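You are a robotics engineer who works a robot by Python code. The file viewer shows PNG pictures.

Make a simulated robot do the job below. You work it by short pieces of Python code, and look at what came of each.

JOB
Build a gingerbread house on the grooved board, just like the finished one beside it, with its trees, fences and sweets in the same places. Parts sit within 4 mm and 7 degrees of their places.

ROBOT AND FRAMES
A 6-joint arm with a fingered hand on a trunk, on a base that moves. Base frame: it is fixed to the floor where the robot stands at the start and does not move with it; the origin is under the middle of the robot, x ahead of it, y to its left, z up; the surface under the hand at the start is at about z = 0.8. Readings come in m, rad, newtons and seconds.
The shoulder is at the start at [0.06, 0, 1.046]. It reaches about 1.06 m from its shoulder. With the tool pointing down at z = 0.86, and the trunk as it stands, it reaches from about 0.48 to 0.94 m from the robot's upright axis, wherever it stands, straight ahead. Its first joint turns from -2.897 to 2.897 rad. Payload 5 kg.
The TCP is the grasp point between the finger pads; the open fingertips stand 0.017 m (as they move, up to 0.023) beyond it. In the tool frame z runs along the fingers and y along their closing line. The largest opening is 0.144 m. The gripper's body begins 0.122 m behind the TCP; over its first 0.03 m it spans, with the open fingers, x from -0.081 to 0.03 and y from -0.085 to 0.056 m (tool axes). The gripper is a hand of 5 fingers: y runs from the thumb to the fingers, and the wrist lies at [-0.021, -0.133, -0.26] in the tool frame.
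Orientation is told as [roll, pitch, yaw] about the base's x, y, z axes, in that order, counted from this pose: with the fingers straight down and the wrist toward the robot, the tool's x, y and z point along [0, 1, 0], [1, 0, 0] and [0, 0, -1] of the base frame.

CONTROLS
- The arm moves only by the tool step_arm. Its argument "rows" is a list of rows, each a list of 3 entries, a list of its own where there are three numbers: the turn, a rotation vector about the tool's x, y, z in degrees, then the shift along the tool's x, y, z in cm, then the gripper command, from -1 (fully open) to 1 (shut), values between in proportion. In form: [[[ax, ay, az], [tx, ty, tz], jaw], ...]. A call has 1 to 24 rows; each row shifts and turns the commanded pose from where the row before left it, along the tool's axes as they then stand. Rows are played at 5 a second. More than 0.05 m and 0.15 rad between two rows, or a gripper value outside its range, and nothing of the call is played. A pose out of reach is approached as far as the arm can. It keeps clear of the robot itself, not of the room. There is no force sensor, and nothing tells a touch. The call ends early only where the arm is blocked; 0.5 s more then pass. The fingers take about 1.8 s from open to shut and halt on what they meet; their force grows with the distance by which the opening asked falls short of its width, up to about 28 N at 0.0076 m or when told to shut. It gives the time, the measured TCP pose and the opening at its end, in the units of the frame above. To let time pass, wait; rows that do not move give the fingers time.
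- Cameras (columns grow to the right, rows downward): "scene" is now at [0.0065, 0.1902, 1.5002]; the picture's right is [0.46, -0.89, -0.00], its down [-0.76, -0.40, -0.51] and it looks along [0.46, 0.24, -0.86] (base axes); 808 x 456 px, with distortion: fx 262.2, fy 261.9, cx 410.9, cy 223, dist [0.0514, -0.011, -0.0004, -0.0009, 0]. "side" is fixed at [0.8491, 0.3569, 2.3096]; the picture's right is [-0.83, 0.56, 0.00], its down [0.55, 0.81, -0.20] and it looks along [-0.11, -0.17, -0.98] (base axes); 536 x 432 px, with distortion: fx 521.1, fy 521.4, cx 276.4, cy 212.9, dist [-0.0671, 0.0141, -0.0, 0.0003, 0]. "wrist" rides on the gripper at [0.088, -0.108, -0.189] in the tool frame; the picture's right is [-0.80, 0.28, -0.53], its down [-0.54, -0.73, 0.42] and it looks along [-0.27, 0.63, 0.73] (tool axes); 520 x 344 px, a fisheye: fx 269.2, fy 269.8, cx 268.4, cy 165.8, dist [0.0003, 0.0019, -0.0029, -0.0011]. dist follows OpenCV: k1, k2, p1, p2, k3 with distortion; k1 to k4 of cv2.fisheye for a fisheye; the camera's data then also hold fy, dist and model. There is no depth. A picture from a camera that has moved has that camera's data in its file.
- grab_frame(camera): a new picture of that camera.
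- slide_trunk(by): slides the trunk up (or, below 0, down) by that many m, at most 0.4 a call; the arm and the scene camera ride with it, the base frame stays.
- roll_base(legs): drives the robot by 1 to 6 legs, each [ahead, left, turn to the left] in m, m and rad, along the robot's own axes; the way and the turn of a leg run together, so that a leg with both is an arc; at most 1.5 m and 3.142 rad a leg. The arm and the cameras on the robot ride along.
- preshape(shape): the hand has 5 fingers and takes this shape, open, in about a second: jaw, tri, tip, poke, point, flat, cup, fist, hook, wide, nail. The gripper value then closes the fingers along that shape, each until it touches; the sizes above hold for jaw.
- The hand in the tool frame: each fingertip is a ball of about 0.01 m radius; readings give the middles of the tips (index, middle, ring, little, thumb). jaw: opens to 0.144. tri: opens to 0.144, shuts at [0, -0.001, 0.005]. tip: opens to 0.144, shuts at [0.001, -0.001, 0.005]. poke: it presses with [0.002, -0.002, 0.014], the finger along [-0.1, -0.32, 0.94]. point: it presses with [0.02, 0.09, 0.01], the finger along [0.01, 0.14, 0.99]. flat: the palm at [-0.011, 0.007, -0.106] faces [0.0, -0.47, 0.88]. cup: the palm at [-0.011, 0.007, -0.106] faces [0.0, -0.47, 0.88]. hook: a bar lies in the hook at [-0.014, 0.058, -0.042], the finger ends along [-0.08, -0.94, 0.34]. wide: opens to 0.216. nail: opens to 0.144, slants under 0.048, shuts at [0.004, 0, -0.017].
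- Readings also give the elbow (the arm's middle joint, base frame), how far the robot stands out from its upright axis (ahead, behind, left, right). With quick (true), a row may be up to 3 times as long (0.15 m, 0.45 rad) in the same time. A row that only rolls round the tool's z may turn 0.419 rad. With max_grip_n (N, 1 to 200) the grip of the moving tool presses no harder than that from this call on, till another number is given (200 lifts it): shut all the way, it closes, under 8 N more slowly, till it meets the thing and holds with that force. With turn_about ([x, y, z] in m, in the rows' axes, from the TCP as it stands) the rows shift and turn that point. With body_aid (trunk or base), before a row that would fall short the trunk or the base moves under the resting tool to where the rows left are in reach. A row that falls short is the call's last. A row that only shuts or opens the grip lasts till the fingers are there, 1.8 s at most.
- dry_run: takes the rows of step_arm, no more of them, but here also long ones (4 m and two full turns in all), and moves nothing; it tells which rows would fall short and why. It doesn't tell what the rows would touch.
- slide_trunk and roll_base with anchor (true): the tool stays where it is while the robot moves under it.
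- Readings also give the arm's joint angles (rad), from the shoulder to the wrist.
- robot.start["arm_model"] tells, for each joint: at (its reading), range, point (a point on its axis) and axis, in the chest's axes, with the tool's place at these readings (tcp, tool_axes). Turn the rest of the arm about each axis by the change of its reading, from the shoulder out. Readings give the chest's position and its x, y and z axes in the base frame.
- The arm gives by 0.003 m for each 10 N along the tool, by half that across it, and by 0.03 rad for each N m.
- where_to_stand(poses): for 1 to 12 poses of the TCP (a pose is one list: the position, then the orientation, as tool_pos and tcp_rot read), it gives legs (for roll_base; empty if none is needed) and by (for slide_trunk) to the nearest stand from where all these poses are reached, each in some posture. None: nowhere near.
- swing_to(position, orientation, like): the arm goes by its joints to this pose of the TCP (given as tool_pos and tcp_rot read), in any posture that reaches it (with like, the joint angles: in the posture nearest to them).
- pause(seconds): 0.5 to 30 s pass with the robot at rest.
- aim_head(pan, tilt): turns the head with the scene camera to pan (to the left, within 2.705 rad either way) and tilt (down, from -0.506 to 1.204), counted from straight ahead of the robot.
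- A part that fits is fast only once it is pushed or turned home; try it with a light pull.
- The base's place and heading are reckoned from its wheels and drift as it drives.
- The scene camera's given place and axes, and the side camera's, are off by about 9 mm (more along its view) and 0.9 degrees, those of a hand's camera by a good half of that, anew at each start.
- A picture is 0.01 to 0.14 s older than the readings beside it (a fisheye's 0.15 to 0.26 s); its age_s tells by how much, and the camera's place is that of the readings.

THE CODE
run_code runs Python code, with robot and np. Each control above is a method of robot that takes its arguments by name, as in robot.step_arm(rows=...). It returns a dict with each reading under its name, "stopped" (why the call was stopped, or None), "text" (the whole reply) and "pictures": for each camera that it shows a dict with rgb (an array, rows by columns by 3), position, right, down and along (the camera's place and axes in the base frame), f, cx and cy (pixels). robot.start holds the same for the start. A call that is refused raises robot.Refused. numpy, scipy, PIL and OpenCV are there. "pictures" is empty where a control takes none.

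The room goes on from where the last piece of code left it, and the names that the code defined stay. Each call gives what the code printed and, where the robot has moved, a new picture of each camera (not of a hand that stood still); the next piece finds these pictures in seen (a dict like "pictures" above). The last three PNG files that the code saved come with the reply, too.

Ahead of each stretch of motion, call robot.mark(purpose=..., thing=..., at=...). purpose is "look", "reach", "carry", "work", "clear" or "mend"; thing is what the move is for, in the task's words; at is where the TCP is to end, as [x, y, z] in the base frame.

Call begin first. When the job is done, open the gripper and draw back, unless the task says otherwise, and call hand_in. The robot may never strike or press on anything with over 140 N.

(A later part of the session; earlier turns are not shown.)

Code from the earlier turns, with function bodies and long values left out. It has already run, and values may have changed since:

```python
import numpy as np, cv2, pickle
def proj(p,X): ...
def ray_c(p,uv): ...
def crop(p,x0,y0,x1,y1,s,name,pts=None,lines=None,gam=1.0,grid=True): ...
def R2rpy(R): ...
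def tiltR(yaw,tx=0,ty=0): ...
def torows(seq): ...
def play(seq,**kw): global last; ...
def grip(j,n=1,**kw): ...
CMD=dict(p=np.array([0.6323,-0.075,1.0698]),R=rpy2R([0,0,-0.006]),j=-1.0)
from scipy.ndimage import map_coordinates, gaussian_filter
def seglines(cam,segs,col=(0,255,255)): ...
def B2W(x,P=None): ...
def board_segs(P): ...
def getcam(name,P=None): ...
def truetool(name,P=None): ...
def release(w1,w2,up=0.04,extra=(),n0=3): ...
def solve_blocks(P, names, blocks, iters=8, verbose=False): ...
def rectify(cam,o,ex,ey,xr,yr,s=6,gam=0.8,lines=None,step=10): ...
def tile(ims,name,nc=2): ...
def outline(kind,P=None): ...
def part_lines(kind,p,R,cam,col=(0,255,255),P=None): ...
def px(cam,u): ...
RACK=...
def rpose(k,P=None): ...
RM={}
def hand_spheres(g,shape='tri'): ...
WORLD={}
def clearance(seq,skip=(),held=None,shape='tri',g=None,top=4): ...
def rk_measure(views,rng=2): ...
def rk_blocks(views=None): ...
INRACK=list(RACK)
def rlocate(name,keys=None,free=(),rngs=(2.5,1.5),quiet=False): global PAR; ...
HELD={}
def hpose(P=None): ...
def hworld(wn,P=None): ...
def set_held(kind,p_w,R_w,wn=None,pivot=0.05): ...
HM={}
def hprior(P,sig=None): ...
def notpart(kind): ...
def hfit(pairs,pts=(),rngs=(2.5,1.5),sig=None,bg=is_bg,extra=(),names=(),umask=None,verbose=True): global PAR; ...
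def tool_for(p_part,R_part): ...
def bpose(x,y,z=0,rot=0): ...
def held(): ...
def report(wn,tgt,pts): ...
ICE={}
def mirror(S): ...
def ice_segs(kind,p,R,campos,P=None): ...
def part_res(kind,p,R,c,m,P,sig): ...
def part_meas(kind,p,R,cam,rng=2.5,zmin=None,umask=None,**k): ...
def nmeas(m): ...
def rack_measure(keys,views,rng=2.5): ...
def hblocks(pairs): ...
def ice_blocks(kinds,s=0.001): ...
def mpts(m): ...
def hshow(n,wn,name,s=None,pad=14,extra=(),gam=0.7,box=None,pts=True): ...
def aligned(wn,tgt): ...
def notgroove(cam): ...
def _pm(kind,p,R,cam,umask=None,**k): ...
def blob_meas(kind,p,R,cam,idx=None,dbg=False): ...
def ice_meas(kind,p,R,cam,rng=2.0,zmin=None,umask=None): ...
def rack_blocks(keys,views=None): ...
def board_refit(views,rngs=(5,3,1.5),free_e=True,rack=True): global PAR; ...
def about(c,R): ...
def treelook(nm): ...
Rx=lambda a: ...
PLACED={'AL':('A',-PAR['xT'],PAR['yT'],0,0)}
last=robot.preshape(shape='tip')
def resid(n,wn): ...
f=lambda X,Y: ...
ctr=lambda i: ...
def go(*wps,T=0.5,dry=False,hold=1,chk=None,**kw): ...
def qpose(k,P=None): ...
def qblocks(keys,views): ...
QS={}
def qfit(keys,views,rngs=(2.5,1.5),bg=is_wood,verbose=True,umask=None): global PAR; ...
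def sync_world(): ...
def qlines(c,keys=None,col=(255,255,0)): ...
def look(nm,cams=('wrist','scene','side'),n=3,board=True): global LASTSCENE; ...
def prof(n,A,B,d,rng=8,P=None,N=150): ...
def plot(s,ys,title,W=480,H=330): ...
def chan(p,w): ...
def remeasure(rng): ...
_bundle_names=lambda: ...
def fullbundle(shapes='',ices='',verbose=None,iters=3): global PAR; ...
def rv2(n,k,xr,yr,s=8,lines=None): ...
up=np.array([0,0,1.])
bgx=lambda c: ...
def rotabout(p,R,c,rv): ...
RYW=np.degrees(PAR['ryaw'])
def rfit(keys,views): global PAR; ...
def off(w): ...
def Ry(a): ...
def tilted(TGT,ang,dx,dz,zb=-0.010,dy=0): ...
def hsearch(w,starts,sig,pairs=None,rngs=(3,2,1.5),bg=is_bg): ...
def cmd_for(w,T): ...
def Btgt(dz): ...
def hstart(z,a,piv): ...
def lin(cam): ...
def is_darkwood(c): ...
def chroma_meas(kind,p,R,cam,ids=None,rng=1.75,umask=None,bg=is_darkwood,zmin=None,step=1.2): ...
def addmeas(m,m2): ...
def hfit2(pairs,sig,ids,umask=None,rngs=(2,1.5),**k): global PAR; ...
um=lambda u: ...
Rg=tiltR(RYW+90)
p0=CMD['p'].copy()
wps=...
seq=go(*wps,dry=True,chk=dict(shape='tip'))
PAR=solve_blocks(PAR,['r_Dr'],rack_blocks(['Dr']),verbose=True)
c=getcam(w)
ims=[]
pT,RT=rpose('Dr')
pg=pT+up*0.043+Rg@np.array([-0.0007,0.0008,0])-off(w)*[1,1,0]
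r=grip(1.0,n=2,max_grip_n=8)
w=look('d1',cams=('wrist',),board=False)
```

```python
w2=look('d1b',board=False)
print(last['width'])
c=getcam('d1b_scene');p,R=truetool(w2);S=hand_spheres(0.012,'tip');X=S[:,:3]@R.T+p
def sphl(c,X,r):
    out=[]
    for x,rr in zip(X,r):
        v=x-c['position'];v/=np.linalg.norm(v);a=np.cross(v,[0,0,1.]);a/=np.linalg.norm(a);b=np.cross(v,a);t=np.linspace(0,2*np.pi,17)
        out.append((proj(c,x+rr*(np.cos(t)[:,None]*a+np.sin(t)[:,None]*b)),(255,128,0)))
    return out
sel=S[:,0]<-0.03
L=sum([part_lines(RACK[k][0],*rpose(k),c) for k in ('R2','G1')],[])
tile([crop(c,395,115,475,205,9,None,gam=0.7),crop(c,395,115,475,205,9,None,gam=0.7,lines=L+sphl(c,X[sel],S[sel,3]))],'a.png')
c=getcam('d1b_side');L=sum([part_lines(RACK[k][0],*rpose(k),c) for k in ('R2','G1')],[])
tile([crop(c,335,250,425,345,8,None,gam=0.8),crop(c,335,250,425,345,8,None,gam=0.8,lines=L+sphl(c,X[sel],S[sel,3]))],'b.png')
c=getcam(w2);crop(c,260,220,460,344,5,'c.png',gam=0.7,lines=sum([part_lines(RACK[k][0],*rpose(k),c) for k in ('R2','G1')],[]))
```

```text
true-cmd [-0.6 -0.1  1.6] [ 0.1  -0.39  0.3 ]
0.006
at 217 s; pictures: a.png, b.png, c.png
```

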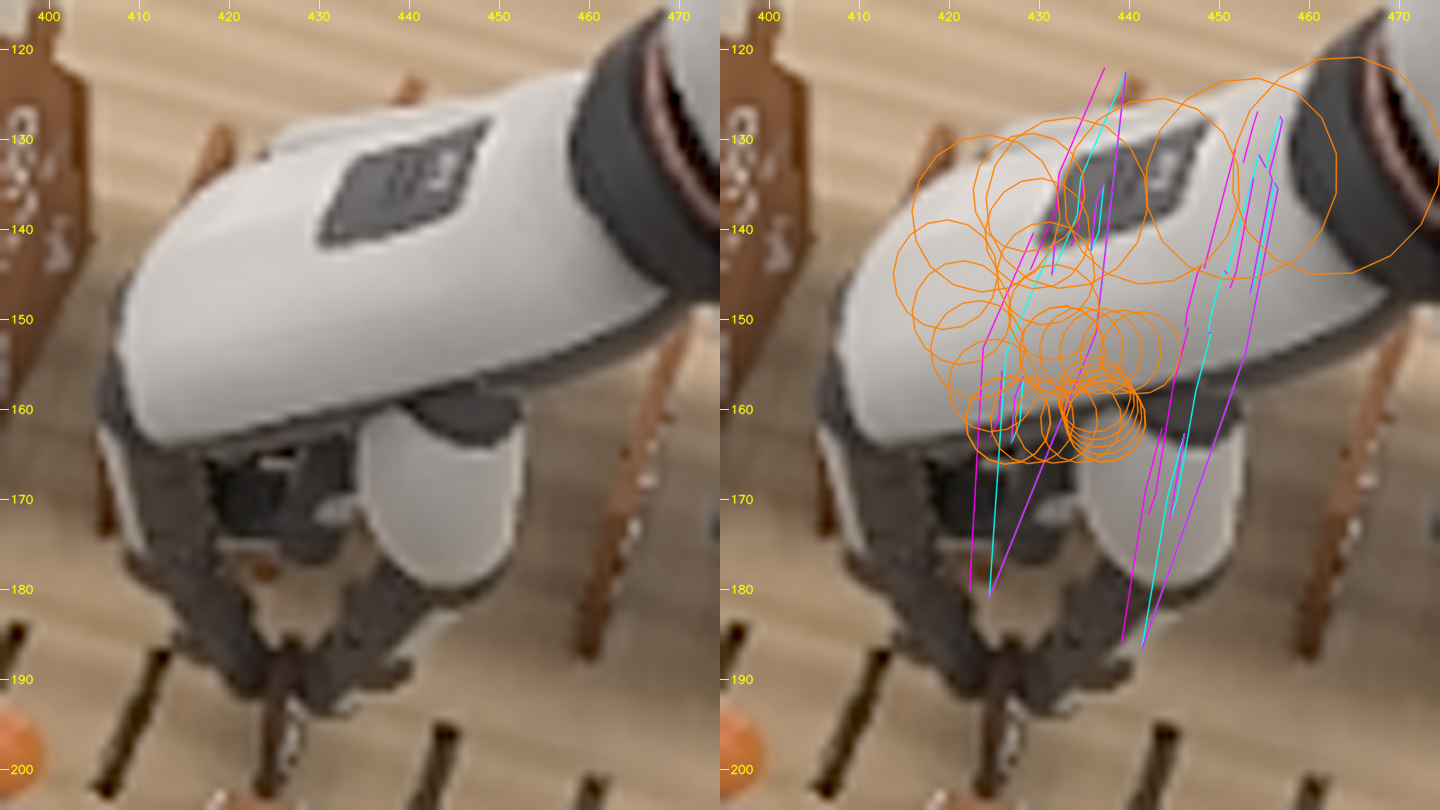

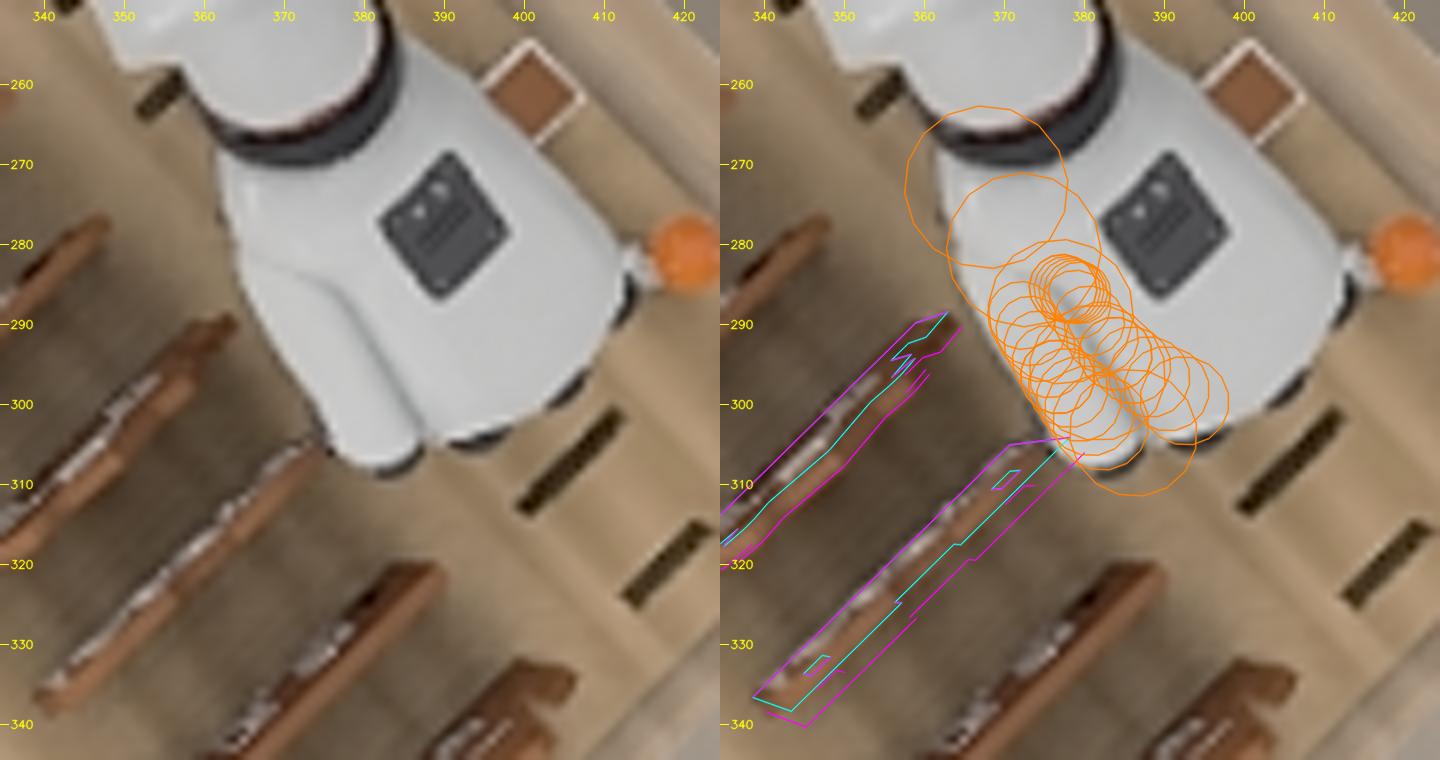

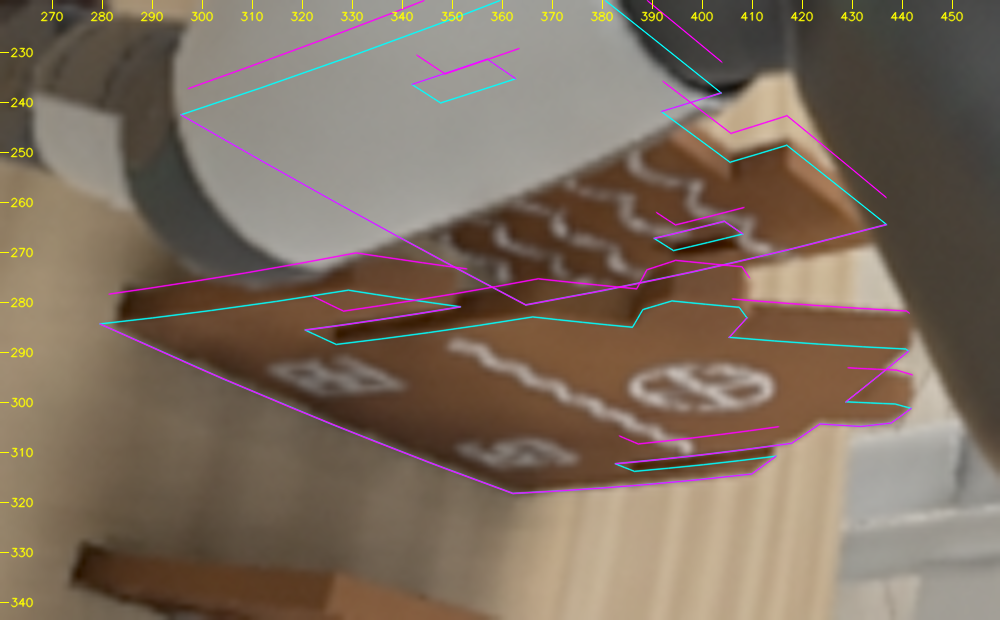

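```python
_hs=globals().get('_hs') or hand_spheres
def chain_(pts):
    out=[]
    for (a,ra),(b,rb) in zip(pts[:-1],pts[1:]):
        a,b=np.array(a),np.array(b);n=max(2,int(np.linalg.norm(b-a)/0.008)+1)
        out+=[[*(a+(b-a)*t),ra+(rb-ra)*t] for t in np.linspace(0,1,n)]
    return out
def hand_spheres(g,shape='tri'):
    S=_hs(g,shape).tolist()
    S+=chain_([((-.068,.025,-.112),.014),((-.067,.025,-.065),.012),((-.059,-.003,-.067),.011)])
    S+=chain_([((-.041,.036,-.105),.014),((-.042,.029,-.056),.012),((-.037,-.003,-.057),.011)])
    if shape=='tip': S+=chain_([((-.013,.037,-.098),.013),((-.015,.032,-.05),.012),((-.014,0,-.048),.011)])
    return np.array(S)
clearance([(CMD['p'],CMD['R'],1.0)],shape='tip',skip=('Dr',))
robot.mark(purpose='carry',thing='door',at=[float(x) for x in B2W([0,PAR['yD'],0.044])])
p0=CMD['p'].copy()
go(dict(p=p0+up*0.005,v=0.015),dict(p=p0+up*0.006,t=0.3),dict(p=p0+up*0.02,v=0.04),hold=2,T=0.2)
w=look('d2',board=False,n=4);print(last['fingertips'])
set_held('D',*rpose('Dr'),wn='d1_wrist',pivot=0.038)
hfit([(w,w)],sig=np.array([.002,.001,.004,.12,.06,.1]),rngs=(3,2,1.5))
hshow(w,w,'a.png',pad=25)
RSIG=np.array([.0015,.0015,.0004,.05,.003,.008])
for k in ('R2',):
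    for key in [q for q in RM if q[0]==k]: del RM[key]
rfit(['R2'],[w,'d2_scene','d2_side'])
c=getcam(w);crop(c,260,200,460,344,5,'c.png',gam=0.7,lines=sum([part_lines(RACK[k][0],*rpose(k),c) for k in ('R2','G1')],[]))
```

```text
clear: [('R2', np.float64(-3.8), 0.0, [-67.0, 25.0, -65.0]), ('G1', np.float64(23.3), 0.0, [-55.0, -12.0, -78.0]), ('chim', np.float64(41.9), 0.0, [0.0, -26.0, -12.0]), ('S2', np.float64(50.9), 0.0, [-42.0, 29.0, -56.0])]
t 218.6 pos [0.5489 0.4468 0.8838] rpy [-0.29  0.11 98.38] w 0.0034 | meas-cmd mm [-3.  -0.3  1.4] deg [-0.07 -0.3   0.2 ] stop None chest z 0.9607
true-cmd [-1.7 -0.   1. ] [ 0.03 -0.21  0.29]
[[0.0015, 0.0105, 0.0064], [-0.0121, -0.0027, -0.0838], [-0.036, -0.0076, -0.0927], [-0.0529, -0.0081, -0.0995], [-0.0007, -0.0131, 0.0038]]
h [-0.  -0.1  0.5] [-3.5  0.4  3.9] sd [0.5 0.6 1.3] [0.6 0.6 1.6] {'d2_wrist': (31, np.float64(0.09))}
R2 [-0.  0.  0.] [-0.  0. -0.] sd [1.5 1.5 0.4] {}
at 219 s; pictures: scene, wrist, side, a.png, c.png
```

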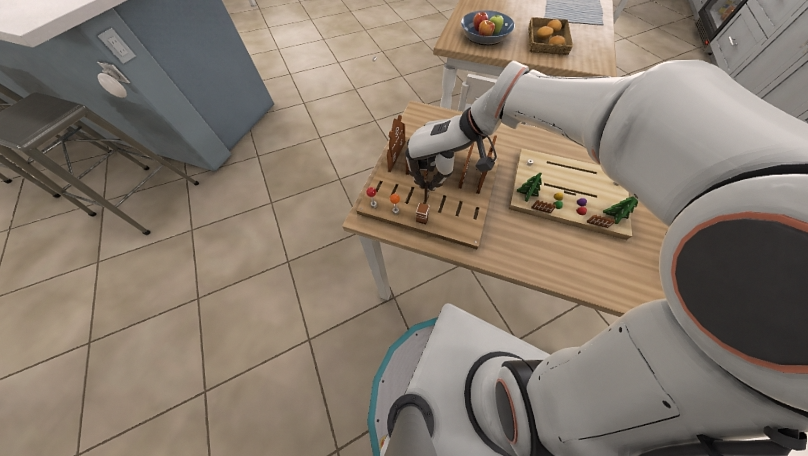

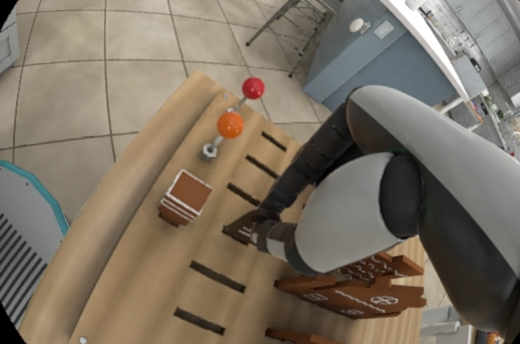

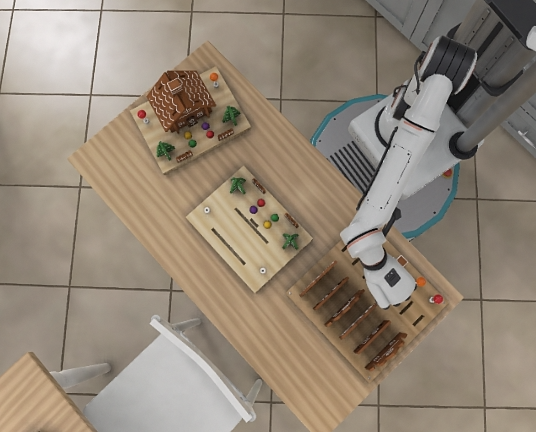

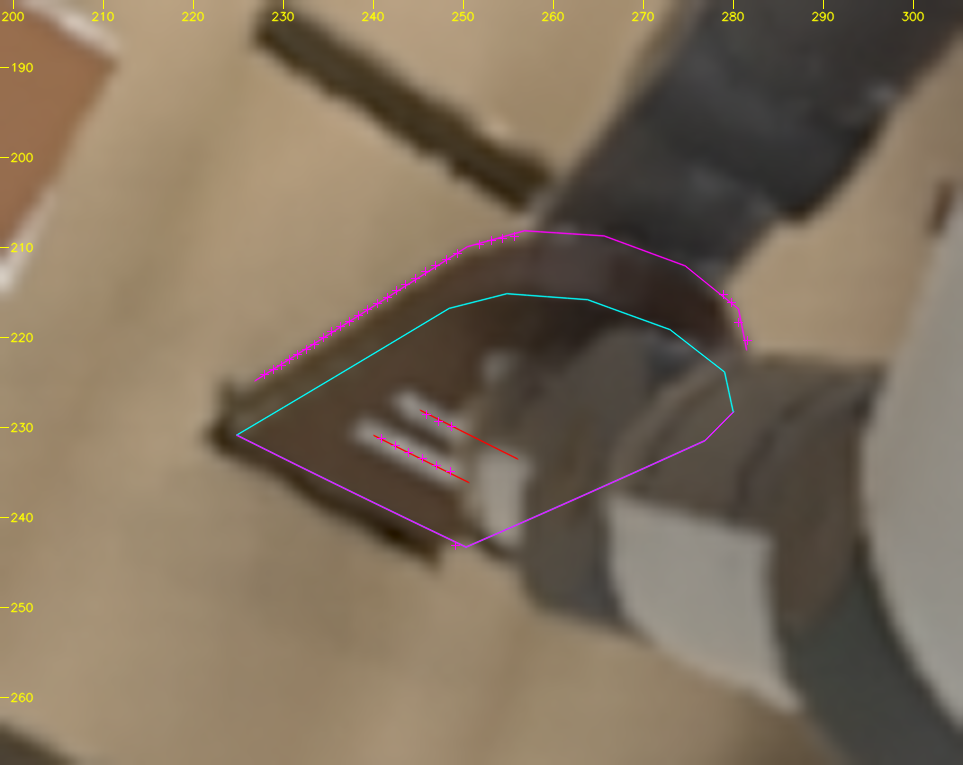

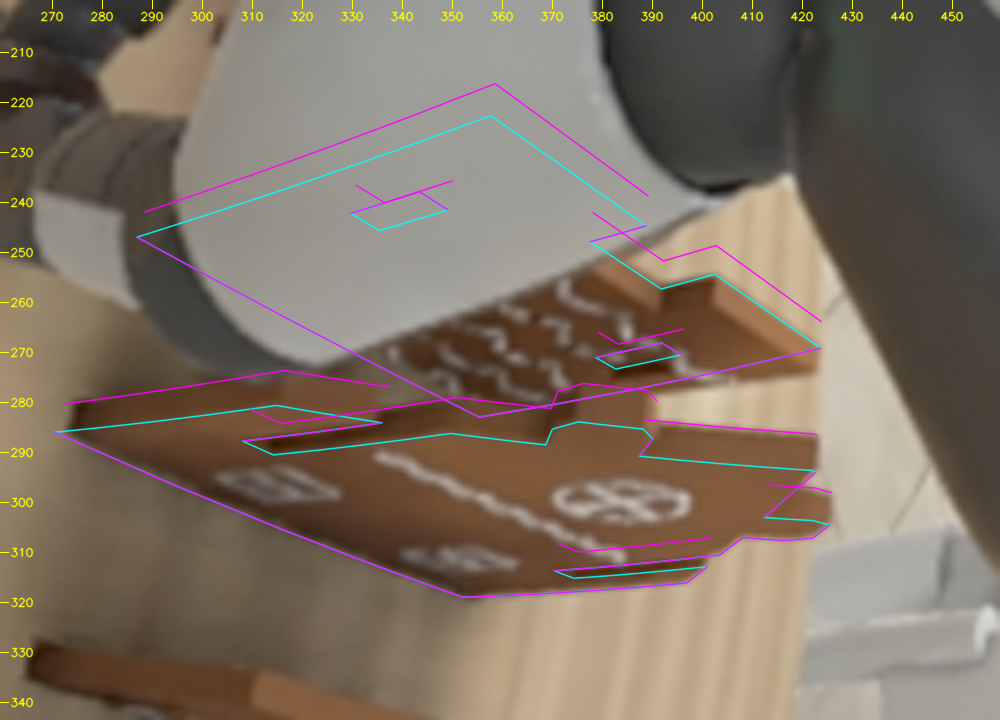

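```python
PAR['r_R2']=np.array([-.0007,0,0,np.radians(3),0,0]);rfit(['R2'],[w,'d2_scene','d2_side'])
INRACK.remove('Dr');del WORLD['Dr']
TGT=bpose(0,PAR['yD']);ph,Rh=tool_for(*tilted(TGT,4,-0.001,0.017));print(np.degrees(R2rpy(Rh)),PAR['dl'])
p0=CMD['p'].copy()
wps=[dict(p=p0+up*0.05+[-0.005,0,0],v=0.15),dict(p=[0.585,0.30,0.955],R=tiltR(75)),dict(p=[0.66,0.13,0.945],R=tiltR(25)),dict(p=ph+up*0.04,R=Rh),dict(p=ph,v=0.08)]
seq=go(*wps,dry=True,chk=dict(shape='tip',held=held(),top=6))
go(*wps,hold=2,chk=dict(shape='tip',held=held(),min=0.008))
w=look('d3',n=5);prs=[(w,w),('d3_scene',w)];print(last['fingertips'],last['width'])
SGD=np.array([.002,.001,.0015,.12,.06,.1]);PD=[(-15,0,-10),(15,0,-10),(0,0,50)]
hfit(prs,sig=SGD,rngs=(2.5,1.5));resid(w,w);TGT=bpose(0,PAR['yD']);report(w,TGT,PD)
c=getcam(w);i1=hshow(w,w,None,s=12,box=(212,200,295,255),gam=0.6,extra=seglines(c,board_segs(PAR),(0,255,0)));i2=crop(c,212,200,295,255,12,None,gam=0.6);tile([i1,i2],'a.png',1)
hshow('d3_scene',w,'b.png',pad=10,extra=seglines(getcam('d3_scene'),board_segs(PAR),(0,255,0)),pts=True)
```

```text
R2 [0.5 0.8 0.1] [ 4.  -0.  -0.1] sd [0.6 0.7 0.3] {'d2_wrist': 53, 'd2_side': 7}
[ 3.3729 -2.603   4.2963] 0.01607404337179065
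clear: [('gY', np.float64(14.4), 19.5, 'part'), ('gP', np.float64(15.4), 19.5, 'part'), ('R2', np.float64(19.3), 0.0, [-67.0, 25.0, -65.0]), ('G1', np.float64(29.8), 0.0, [-59.0, -3.0, -67.0]), ('chim', np.float64(31.9), 2.5, 'part'), ('FL', np.float64(33.7), 13.5, 'part')]
{'n': 20, 'err': np.float64(0.0), 'sv': np.float64(0.05), 'dq': np.float64(0.15), 'q': array([ 0.14,  0.01,  0.  ,  2.11,  0.39,  0.45, -0.72])}
clear: [('gY', np.float64(14.4), 19.5, 'part'), ('gP', np.float64(15.4), 19.5, 'part'), ('R2', np.float64(19.3), 0.0, [-67.0, 25.0, -65.0]), ('G1', np.float64(29.8), 0.0, [-59.0, -3.0, -67.0])]
t 223.2 pos [0.7503 0.0881 0.8805] rpy [ 3.5  -2.52  4.53] w 0.0034 | meas-cmd mm [-0.5 -0.5 -0.1] deg [0.12 0.09 0.24] stop None chest z 0.9605
board [762.   94.2] 7.92 sd [array([0.12]), array([0.12]), array([0.72])] {'d3_wrist': (538, np.float64(0.08)), 'd3_scene': (151, np.float64(0.11)), 'd3_side': (284, np.float64(0.08))}
true-cmd [ 0.3 -0.2  0.9] [0.03 0.14 0.21]
[[0.0015, 0.0105, 0.0064], [-0.0121, -0.0027, -0.0838], [-0.036, -0.0076, -0.0927], [-0.0529, -0.0081, -0.0995], [-0.0007, -0.0131, 0.0038]] 0.0034
h [0.4 0.1 0.3] [-3.8  0.1  3.2] sd [1.  1.5 1. ] [2.1 1.6 1.9] {'d3_wrist': (22, np.float64(0.1)), 'd3_scene': (14, np.float64(0.07))}
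{0: (1, 0.19), 2: (2, -0.06), 3: (2, 0.16), 7: (4, -0.14), 8: (13, 0.07)}
offsets [[0.0, 0.2, 18.7], [-0.0, 0.0, 16.7], [4.0, 0.6, 17.5]] rot [-0.4  3.8 -0.4]
at 223 s; pictures: scene, wrist, side, a.png, b.png
```

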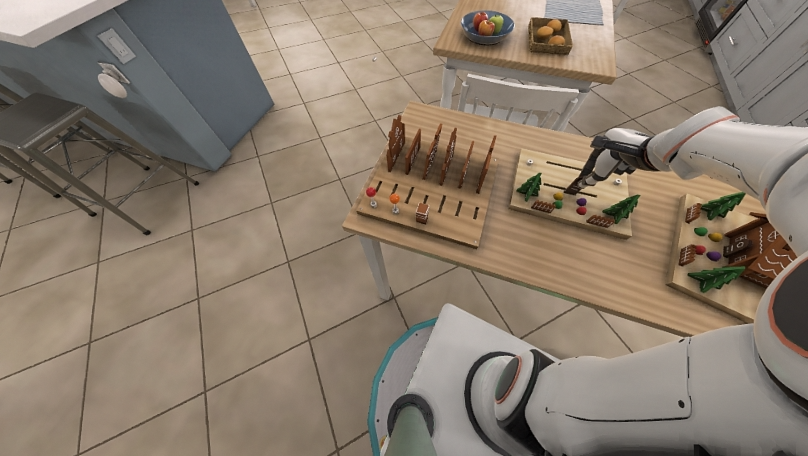

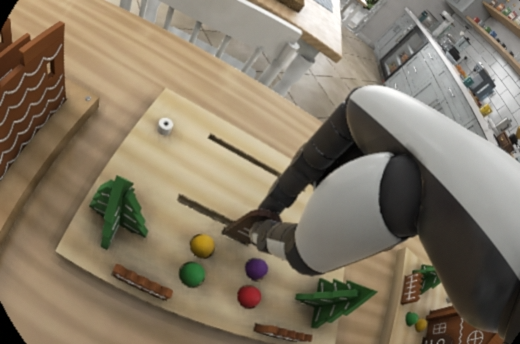

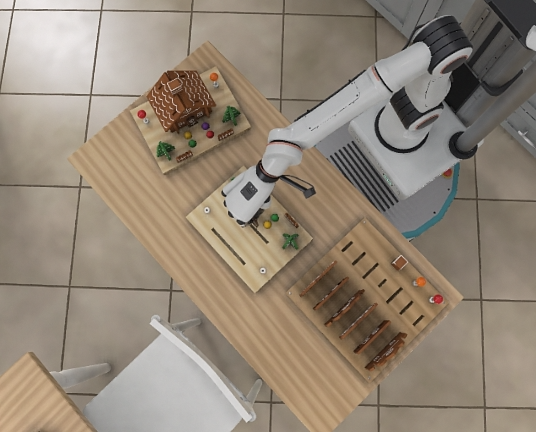

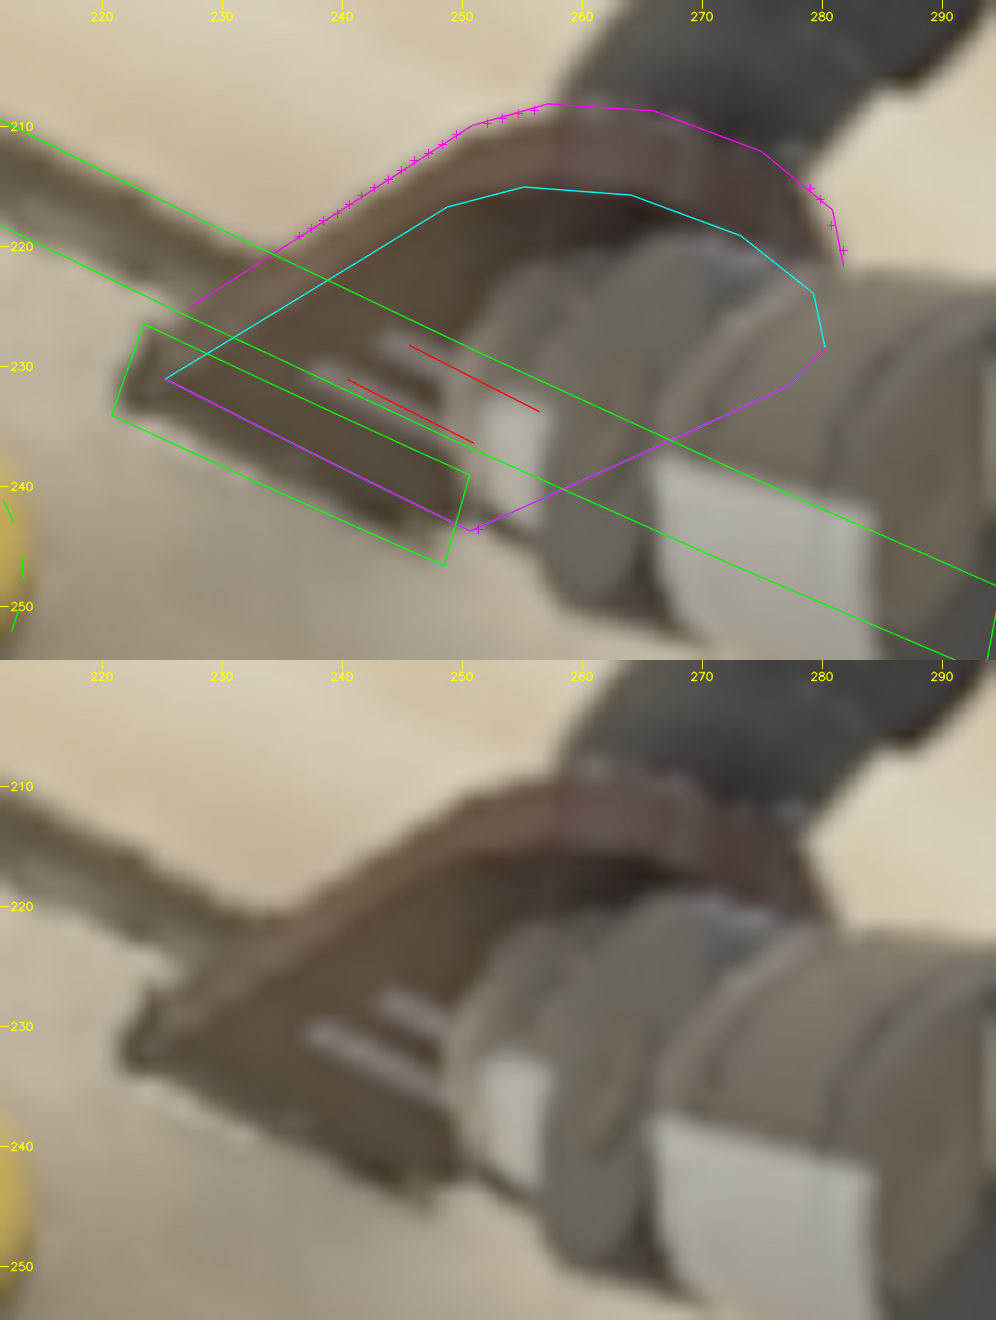

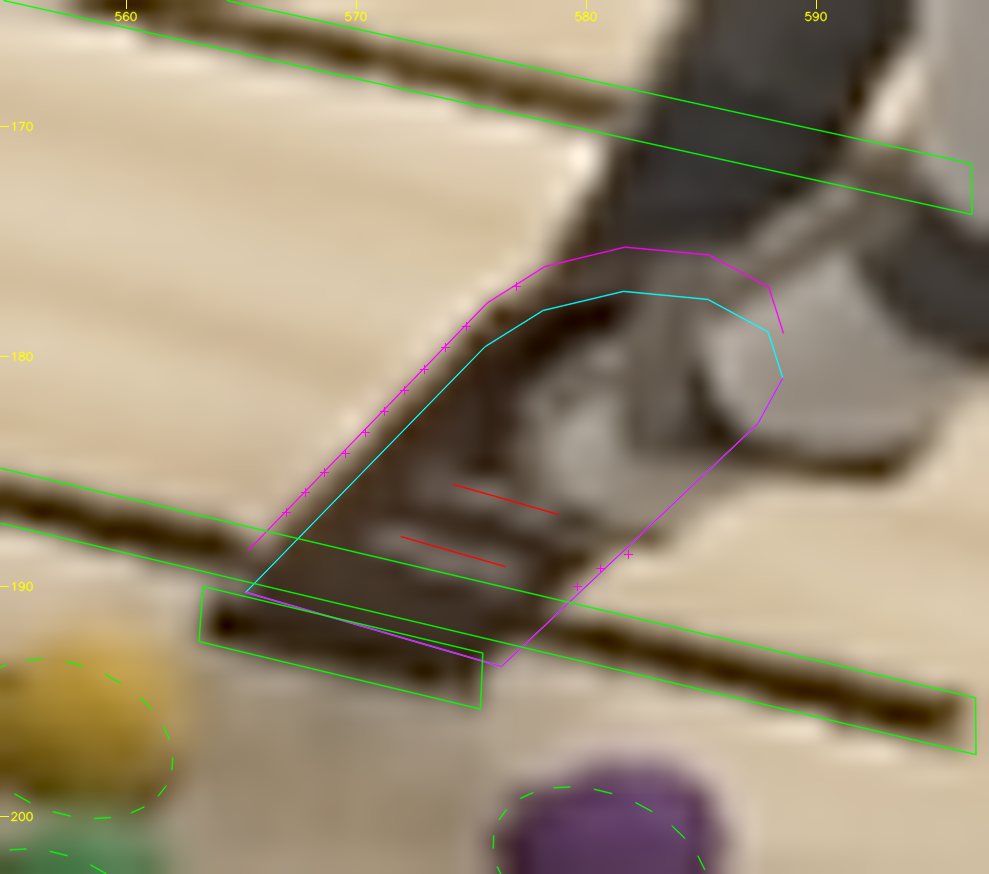

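```python
def is_dark(c): return c[0]<100 and c[0]>c[1]*1.08
cc=getcam(w);print([px(cc,u) for u in ((240,234),(243,229),(238,226),(244,232.5))])
im=chan(cc,(0.1,0.1,0.8))
def ridge(cam,A,B,ts,rng=2.0):
    im=chan(cam,(0.1,0.1,0.8));ss=np.arange(-rng,rng+.01,.25);ab=proj(cam,[A,B]);tg=(ab[1]-ab[0]);tg/=np.linalg.norm(tg);nr=np.array([-tg[1],tg[0]]);o=[]
    for t in ts:
        u=proj(cam,A+t*(B-A))[0];c=u+ss[:,None]*nr;v=map_coordinates(im,[c[:,1],c[:,0]],order=3,prefilter=False);ww=np.clip(v-v.min()-0.5*(v.max()-v.min()),0,None);o.append(u+nr*(ww*ss).sum()/ww.sum())
    return np.array(o),nr
def set_ice(n,wn,spec):
    cam=getcam(n);S=ice_segs(HELD['kind'],*hworld(wn),cam['position']);I=[];U=[];N=[]
    for i,ts in spec:
        u,nr=ridge(cam,S[i][0],S[i][1],ts);I+=[i]*len(u);U+=list(u);N+=[nr]*len(u)
    U=np.array(U);N=np.array(N);HM[n]['ice']=dict(i=np.array(I),uv=U,rc=ray_c(cam,U),rn=ray_c(cam,U+N)-ray_c(cam,U),bi=np.zeros(0,int),buv=np.zeros((0,2)))
def hsolve(pairs,sig):
    global PAR
    PAR=solve_blocks(PAR,['h'],hblocks(pairs)+[(['h'],lambda P:hprior(P,sig),None)])
    print('h',(1000*hprior(PAR,np.ones(6))[:3]).round(1),np.degrees(PAR['h'][3:]).round(1),'sd',solve_blocks.sd['h'][:3].round(1),np.degrees(solve_blocks.sd['h'][3:]/1000).round(1))
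set_ice(w,w,[(0,[-0.1,0.05,0.2]),(1,[-0.1,0.05,0.2,0.35,0.5,0.65])]);hsolve(prs,SGD);report(w,TGT,PD)
hshow(w,w,'a.png',s=12,box=(212,200,295,255),gam=0.6,extra=seglines(c,board_segs(PAR),(0,255,0)))
```

```text
[array([46.2, 37.2, 28.4], dtype=float32), array([55.6, 45.6, 36.8], dtype=float32), array([48.4, 37.6, 27.8], dtype=float32), array([59. , 49.8, 42. ], dtype=float32)]
h [0.3 0.  0.2] [-4.4  0.4  3.8] sd [0.4 0.5 1. ] [0.6 0.8 1.5]
offsets [[-0.3, -0.5, 18.8], [-0.4, -0.4, 16.6], [3.9, 0.6, 17.5]] rot [-1.   4.1  0.2]
at 223 s; pictures: a.png
```

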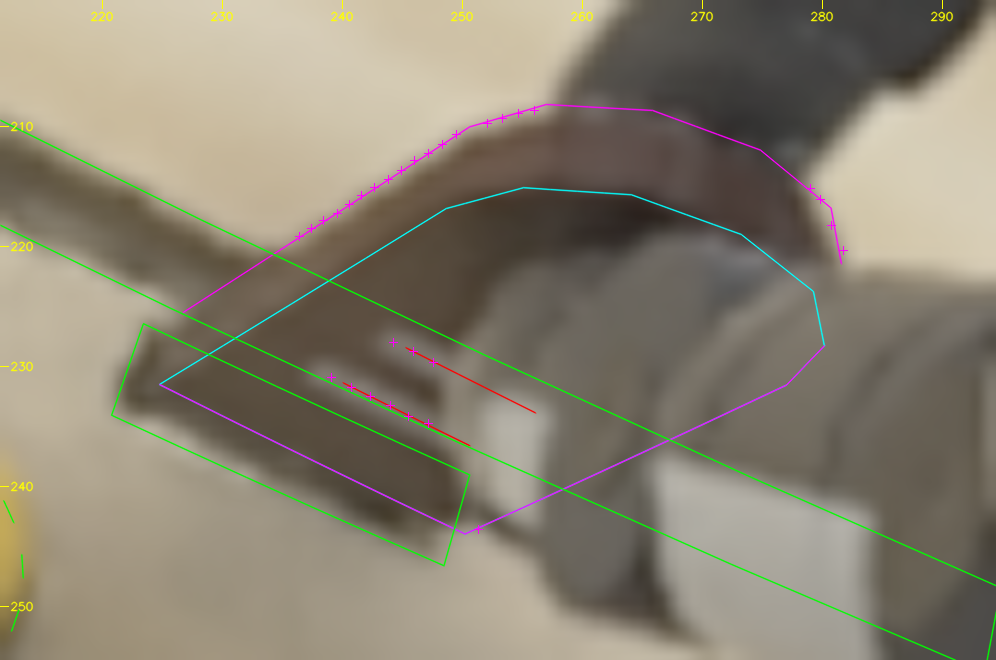

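```python
a1=aligned(w,tilted(TGT,4.5,-0.0004,0.0102));a2=aligned(w,tilted(TGT,4.5,0.0007,0.009));a3=aligned(w,tilted(TGT,3,0.0005,0.005))
for a in (a1,a2,a3): print(((a[0]-CMD['p'])*1000).round(1))
go(dict(p=a1[0],R=a1[1],t=0.4),dict(p=a2[0],R=a2[1],t=0.3),dict(p=a3[0],R=a3[1],t=0.4),hold=2,T=0.1)
w=look('d4',n=4);prs=[(w,w),('d4_scene',w)];print(last['fingertips'],last['width'])
hfit(prs,sig=SGD,rngs=(2.5,1.5),umask=lambda u:u[1]<224);set_ice(w,w,[(0,[-0.1,0.05,0.2]),(1,[-0.1,0.05,0.2,0.35,0.5,0.65])]);hsolve(prs,SGD);TGT=bpose(0,PAR['yD']);report(w,TGT,PD)
c=getcam(w);i1=hshow(w,w,None,s=12,box=(212,200,295,255),gam=0.6,extra=seglines(c,board_segs(PAR),(0,255,0)));i2=crop(c,212,200,295,255,12,None,gam=0.6);tile([i1,i2],'a.png',1)
```

```text
[-0.5 -0.4 -7.5]
[-0.3 -1.5 -8.7]
[ -0.6   0.1 -12.6]
t 225.3 pos [0.7511 0.0884 0.868 ] rpy [ 2.41 -3.61  4.18] w 0.0022 | meas-cmd mm [ 0.9 -0.3 -0. ] deg [0.09 0.1  0.11] stop None chest z 0.9605
board [762.   94.2] 7.89 sd [array([0.12]), array([0.12]), array([0.74])] {'d4_wrist': (542, np.float64(0.09)), 'd4_scene': (145, np.float64(0.12)), 'd4_side': (291, np.float64(0.08))}
true-cmd [0.3 0.  0. ] [0.05 0.17 0.  ]
[[0.0015, 0.0105, 0.0064], [-0.0121, -0.0027, -0.0838], [-0.0363, -0.0056, -0.0926], [-0.0529, -0.0081, -0.0995], [-0.0007, -0.0131, 0.0038]] 0.0022
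h [0.1 0.1 0.1] [-1.5 -0.8  4.2] sd [1.3 2.1 1. ] [2.7 2.1 2.2] {'d4_wrist': (17, np.float64(0.06)), 'd4_scene': (9, np.float64(0.05))}
h [-0.1 -0.1  0.2] [-3.2  0.1  4.4] sd [0.7 0.5 1. ] [0.6 1.3 1.9]
offsets [[0.2, 0.9, 4.7], [0.2, 1.1, 3.4], [3.0, -0.3, 4.0]] rot [1.2 2.6 0.4]
at 225 s; pictures: scene, wrist, side, a.png
```

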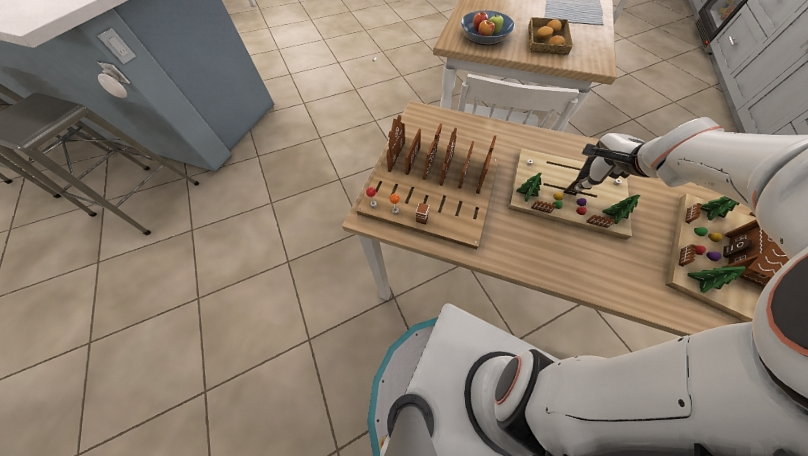

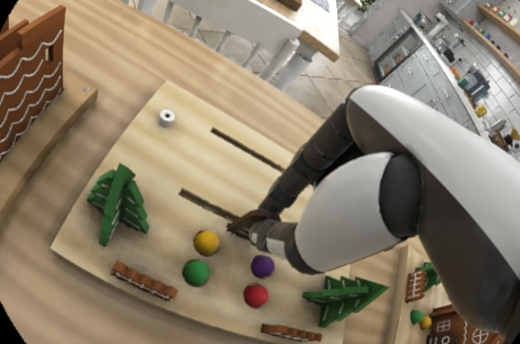

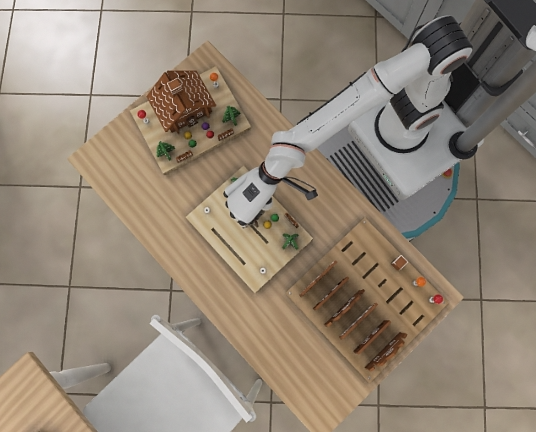

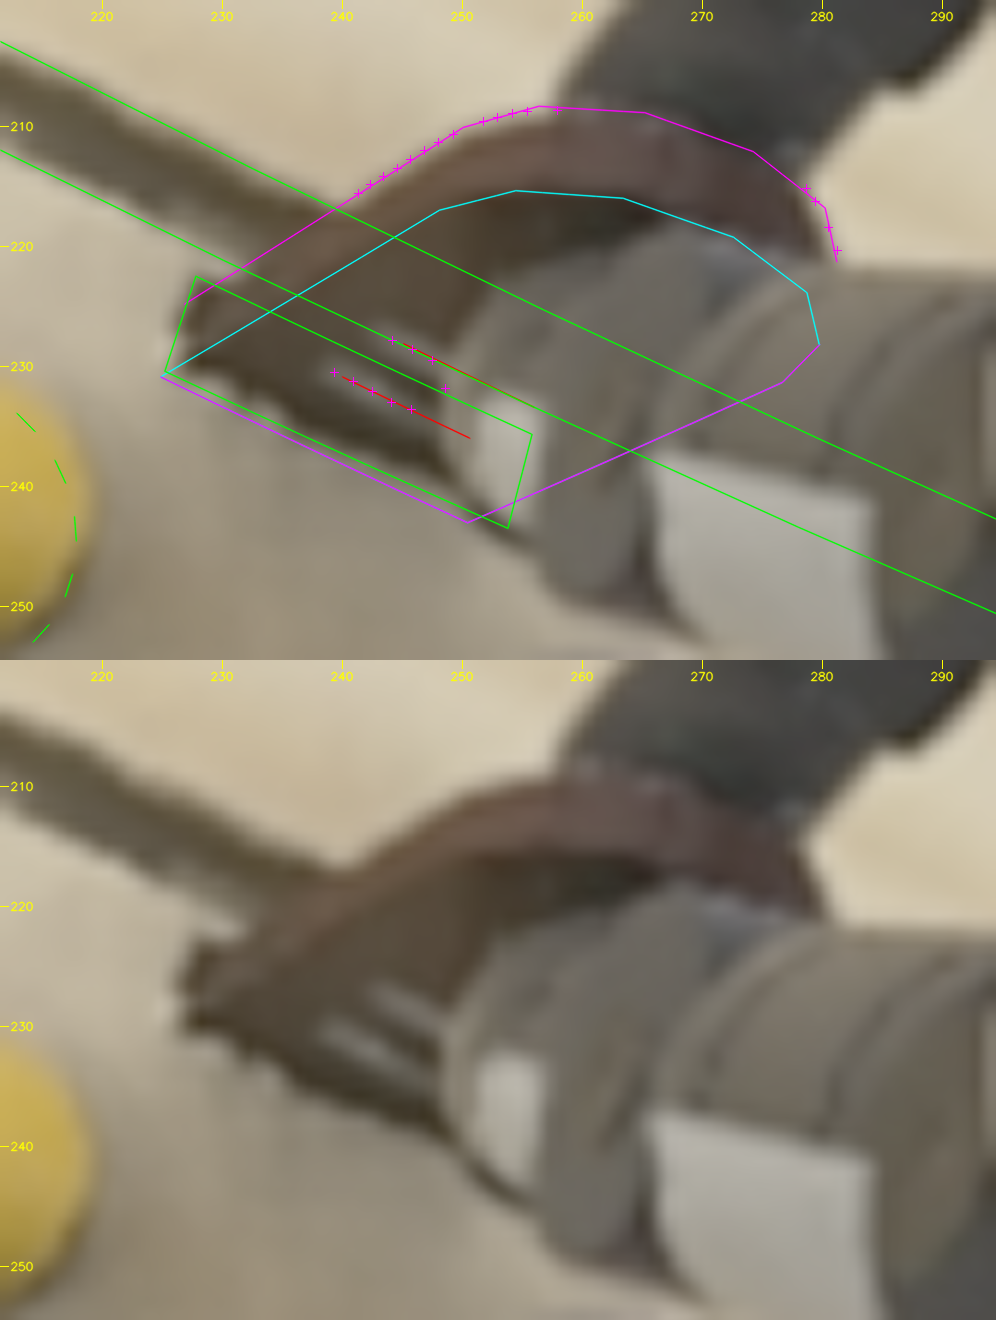

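```python
pa,Ra=aligned(w,tilted((TGT[0],TGT[1]@Rx(0.3)),0,0.0,-0.0002,dy=0.0));print((pa-CMD['p'])*1000)
go(dict(p=pa,R=Ra,t=0.45),hold=0,T=0.1)
PLACED['D']=('D',0,PAR['yD'],0,0);sync_world()
robot.mark(purpose='clear',thing='door',at=[float(x) for x in CMD['p']+up*0.045])
seq=release(0.005,0.018,up=0.045);print(clearance(seq,shape='tip',skip=('D',)))
play(seq)
w=look('d5')
QS['D']=np.array([.001,.001,.0005,.08,.01,.03]);qfit(['D'],[w,'d5_scene'])
c=getcam(w);crop(c,170,170,330,300,7,'a.png',lines=qlines(c,['D'])+seglines(c,board_segs(PAR),(0,255,0)),gam=0.7)
```

```text
[-0.4115  2.6976 -4.1256]
t 226.3 pos [0.751  0.091  0.8659] rpy [-0.11 -2.92  4.24] w 0.0022 | meas-cmd mm [ 1.2 -0.4  2. ] deg [0.25 0.05 0.4 ] stop None chest z 0.9605
{'n': 8, 'err': np.float64(0.0), 'sv': np.float64(0.039), 'dq': np.float64(0.04), 'q': array([ 0.09, -0.04,  0.  ,  2.09,  0.13,  0.48, -0.48])}
clear: [('gY', np.float64(22.1), 2.5, [0.0, -20.0, 5.0]), ('gP', np.float64(22.3), 1.5, [0.0, -18.0, 5.0]), ('gG', np.float64(33.4), 2.5, [0.0, -20.0, 5.0]), ('gR', np.float64(33.6), 2.5, [0.0, -20.0, 5.0])]
0.02212359677353352
t 229.6 pos [0.749  0.0923 0.9093] rpy [-0.46 -2.98  3.95] w 0.0166 | meas-cmd mm [-0.8  0.9  0.4] deg [-0.08 -0.03  0.1 ] stop None chest z 0.9605
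board [762.   94.3] 7.92 sd [array([0.12]), array([0.11]), array([0.71])] {'d5_wrist': (532, np.float64(0.08)), 'd5_scene': (160, np.float64(0.11)), 'd5_side': (283, np.float64(0.07))}
true-cmd [-0.4  0.2  0.1] [-0.02 -0.02  0.1 ]
D [0.1 1.  0.2] [-1.   0.2  0.7] sd [0.4 0.5 0.5] [0.7 0.5 1.2] {'d5_wrist': 24, 'd5_scene': 15}
at 230 s; pictures: scene, wrist, side, a.png
```

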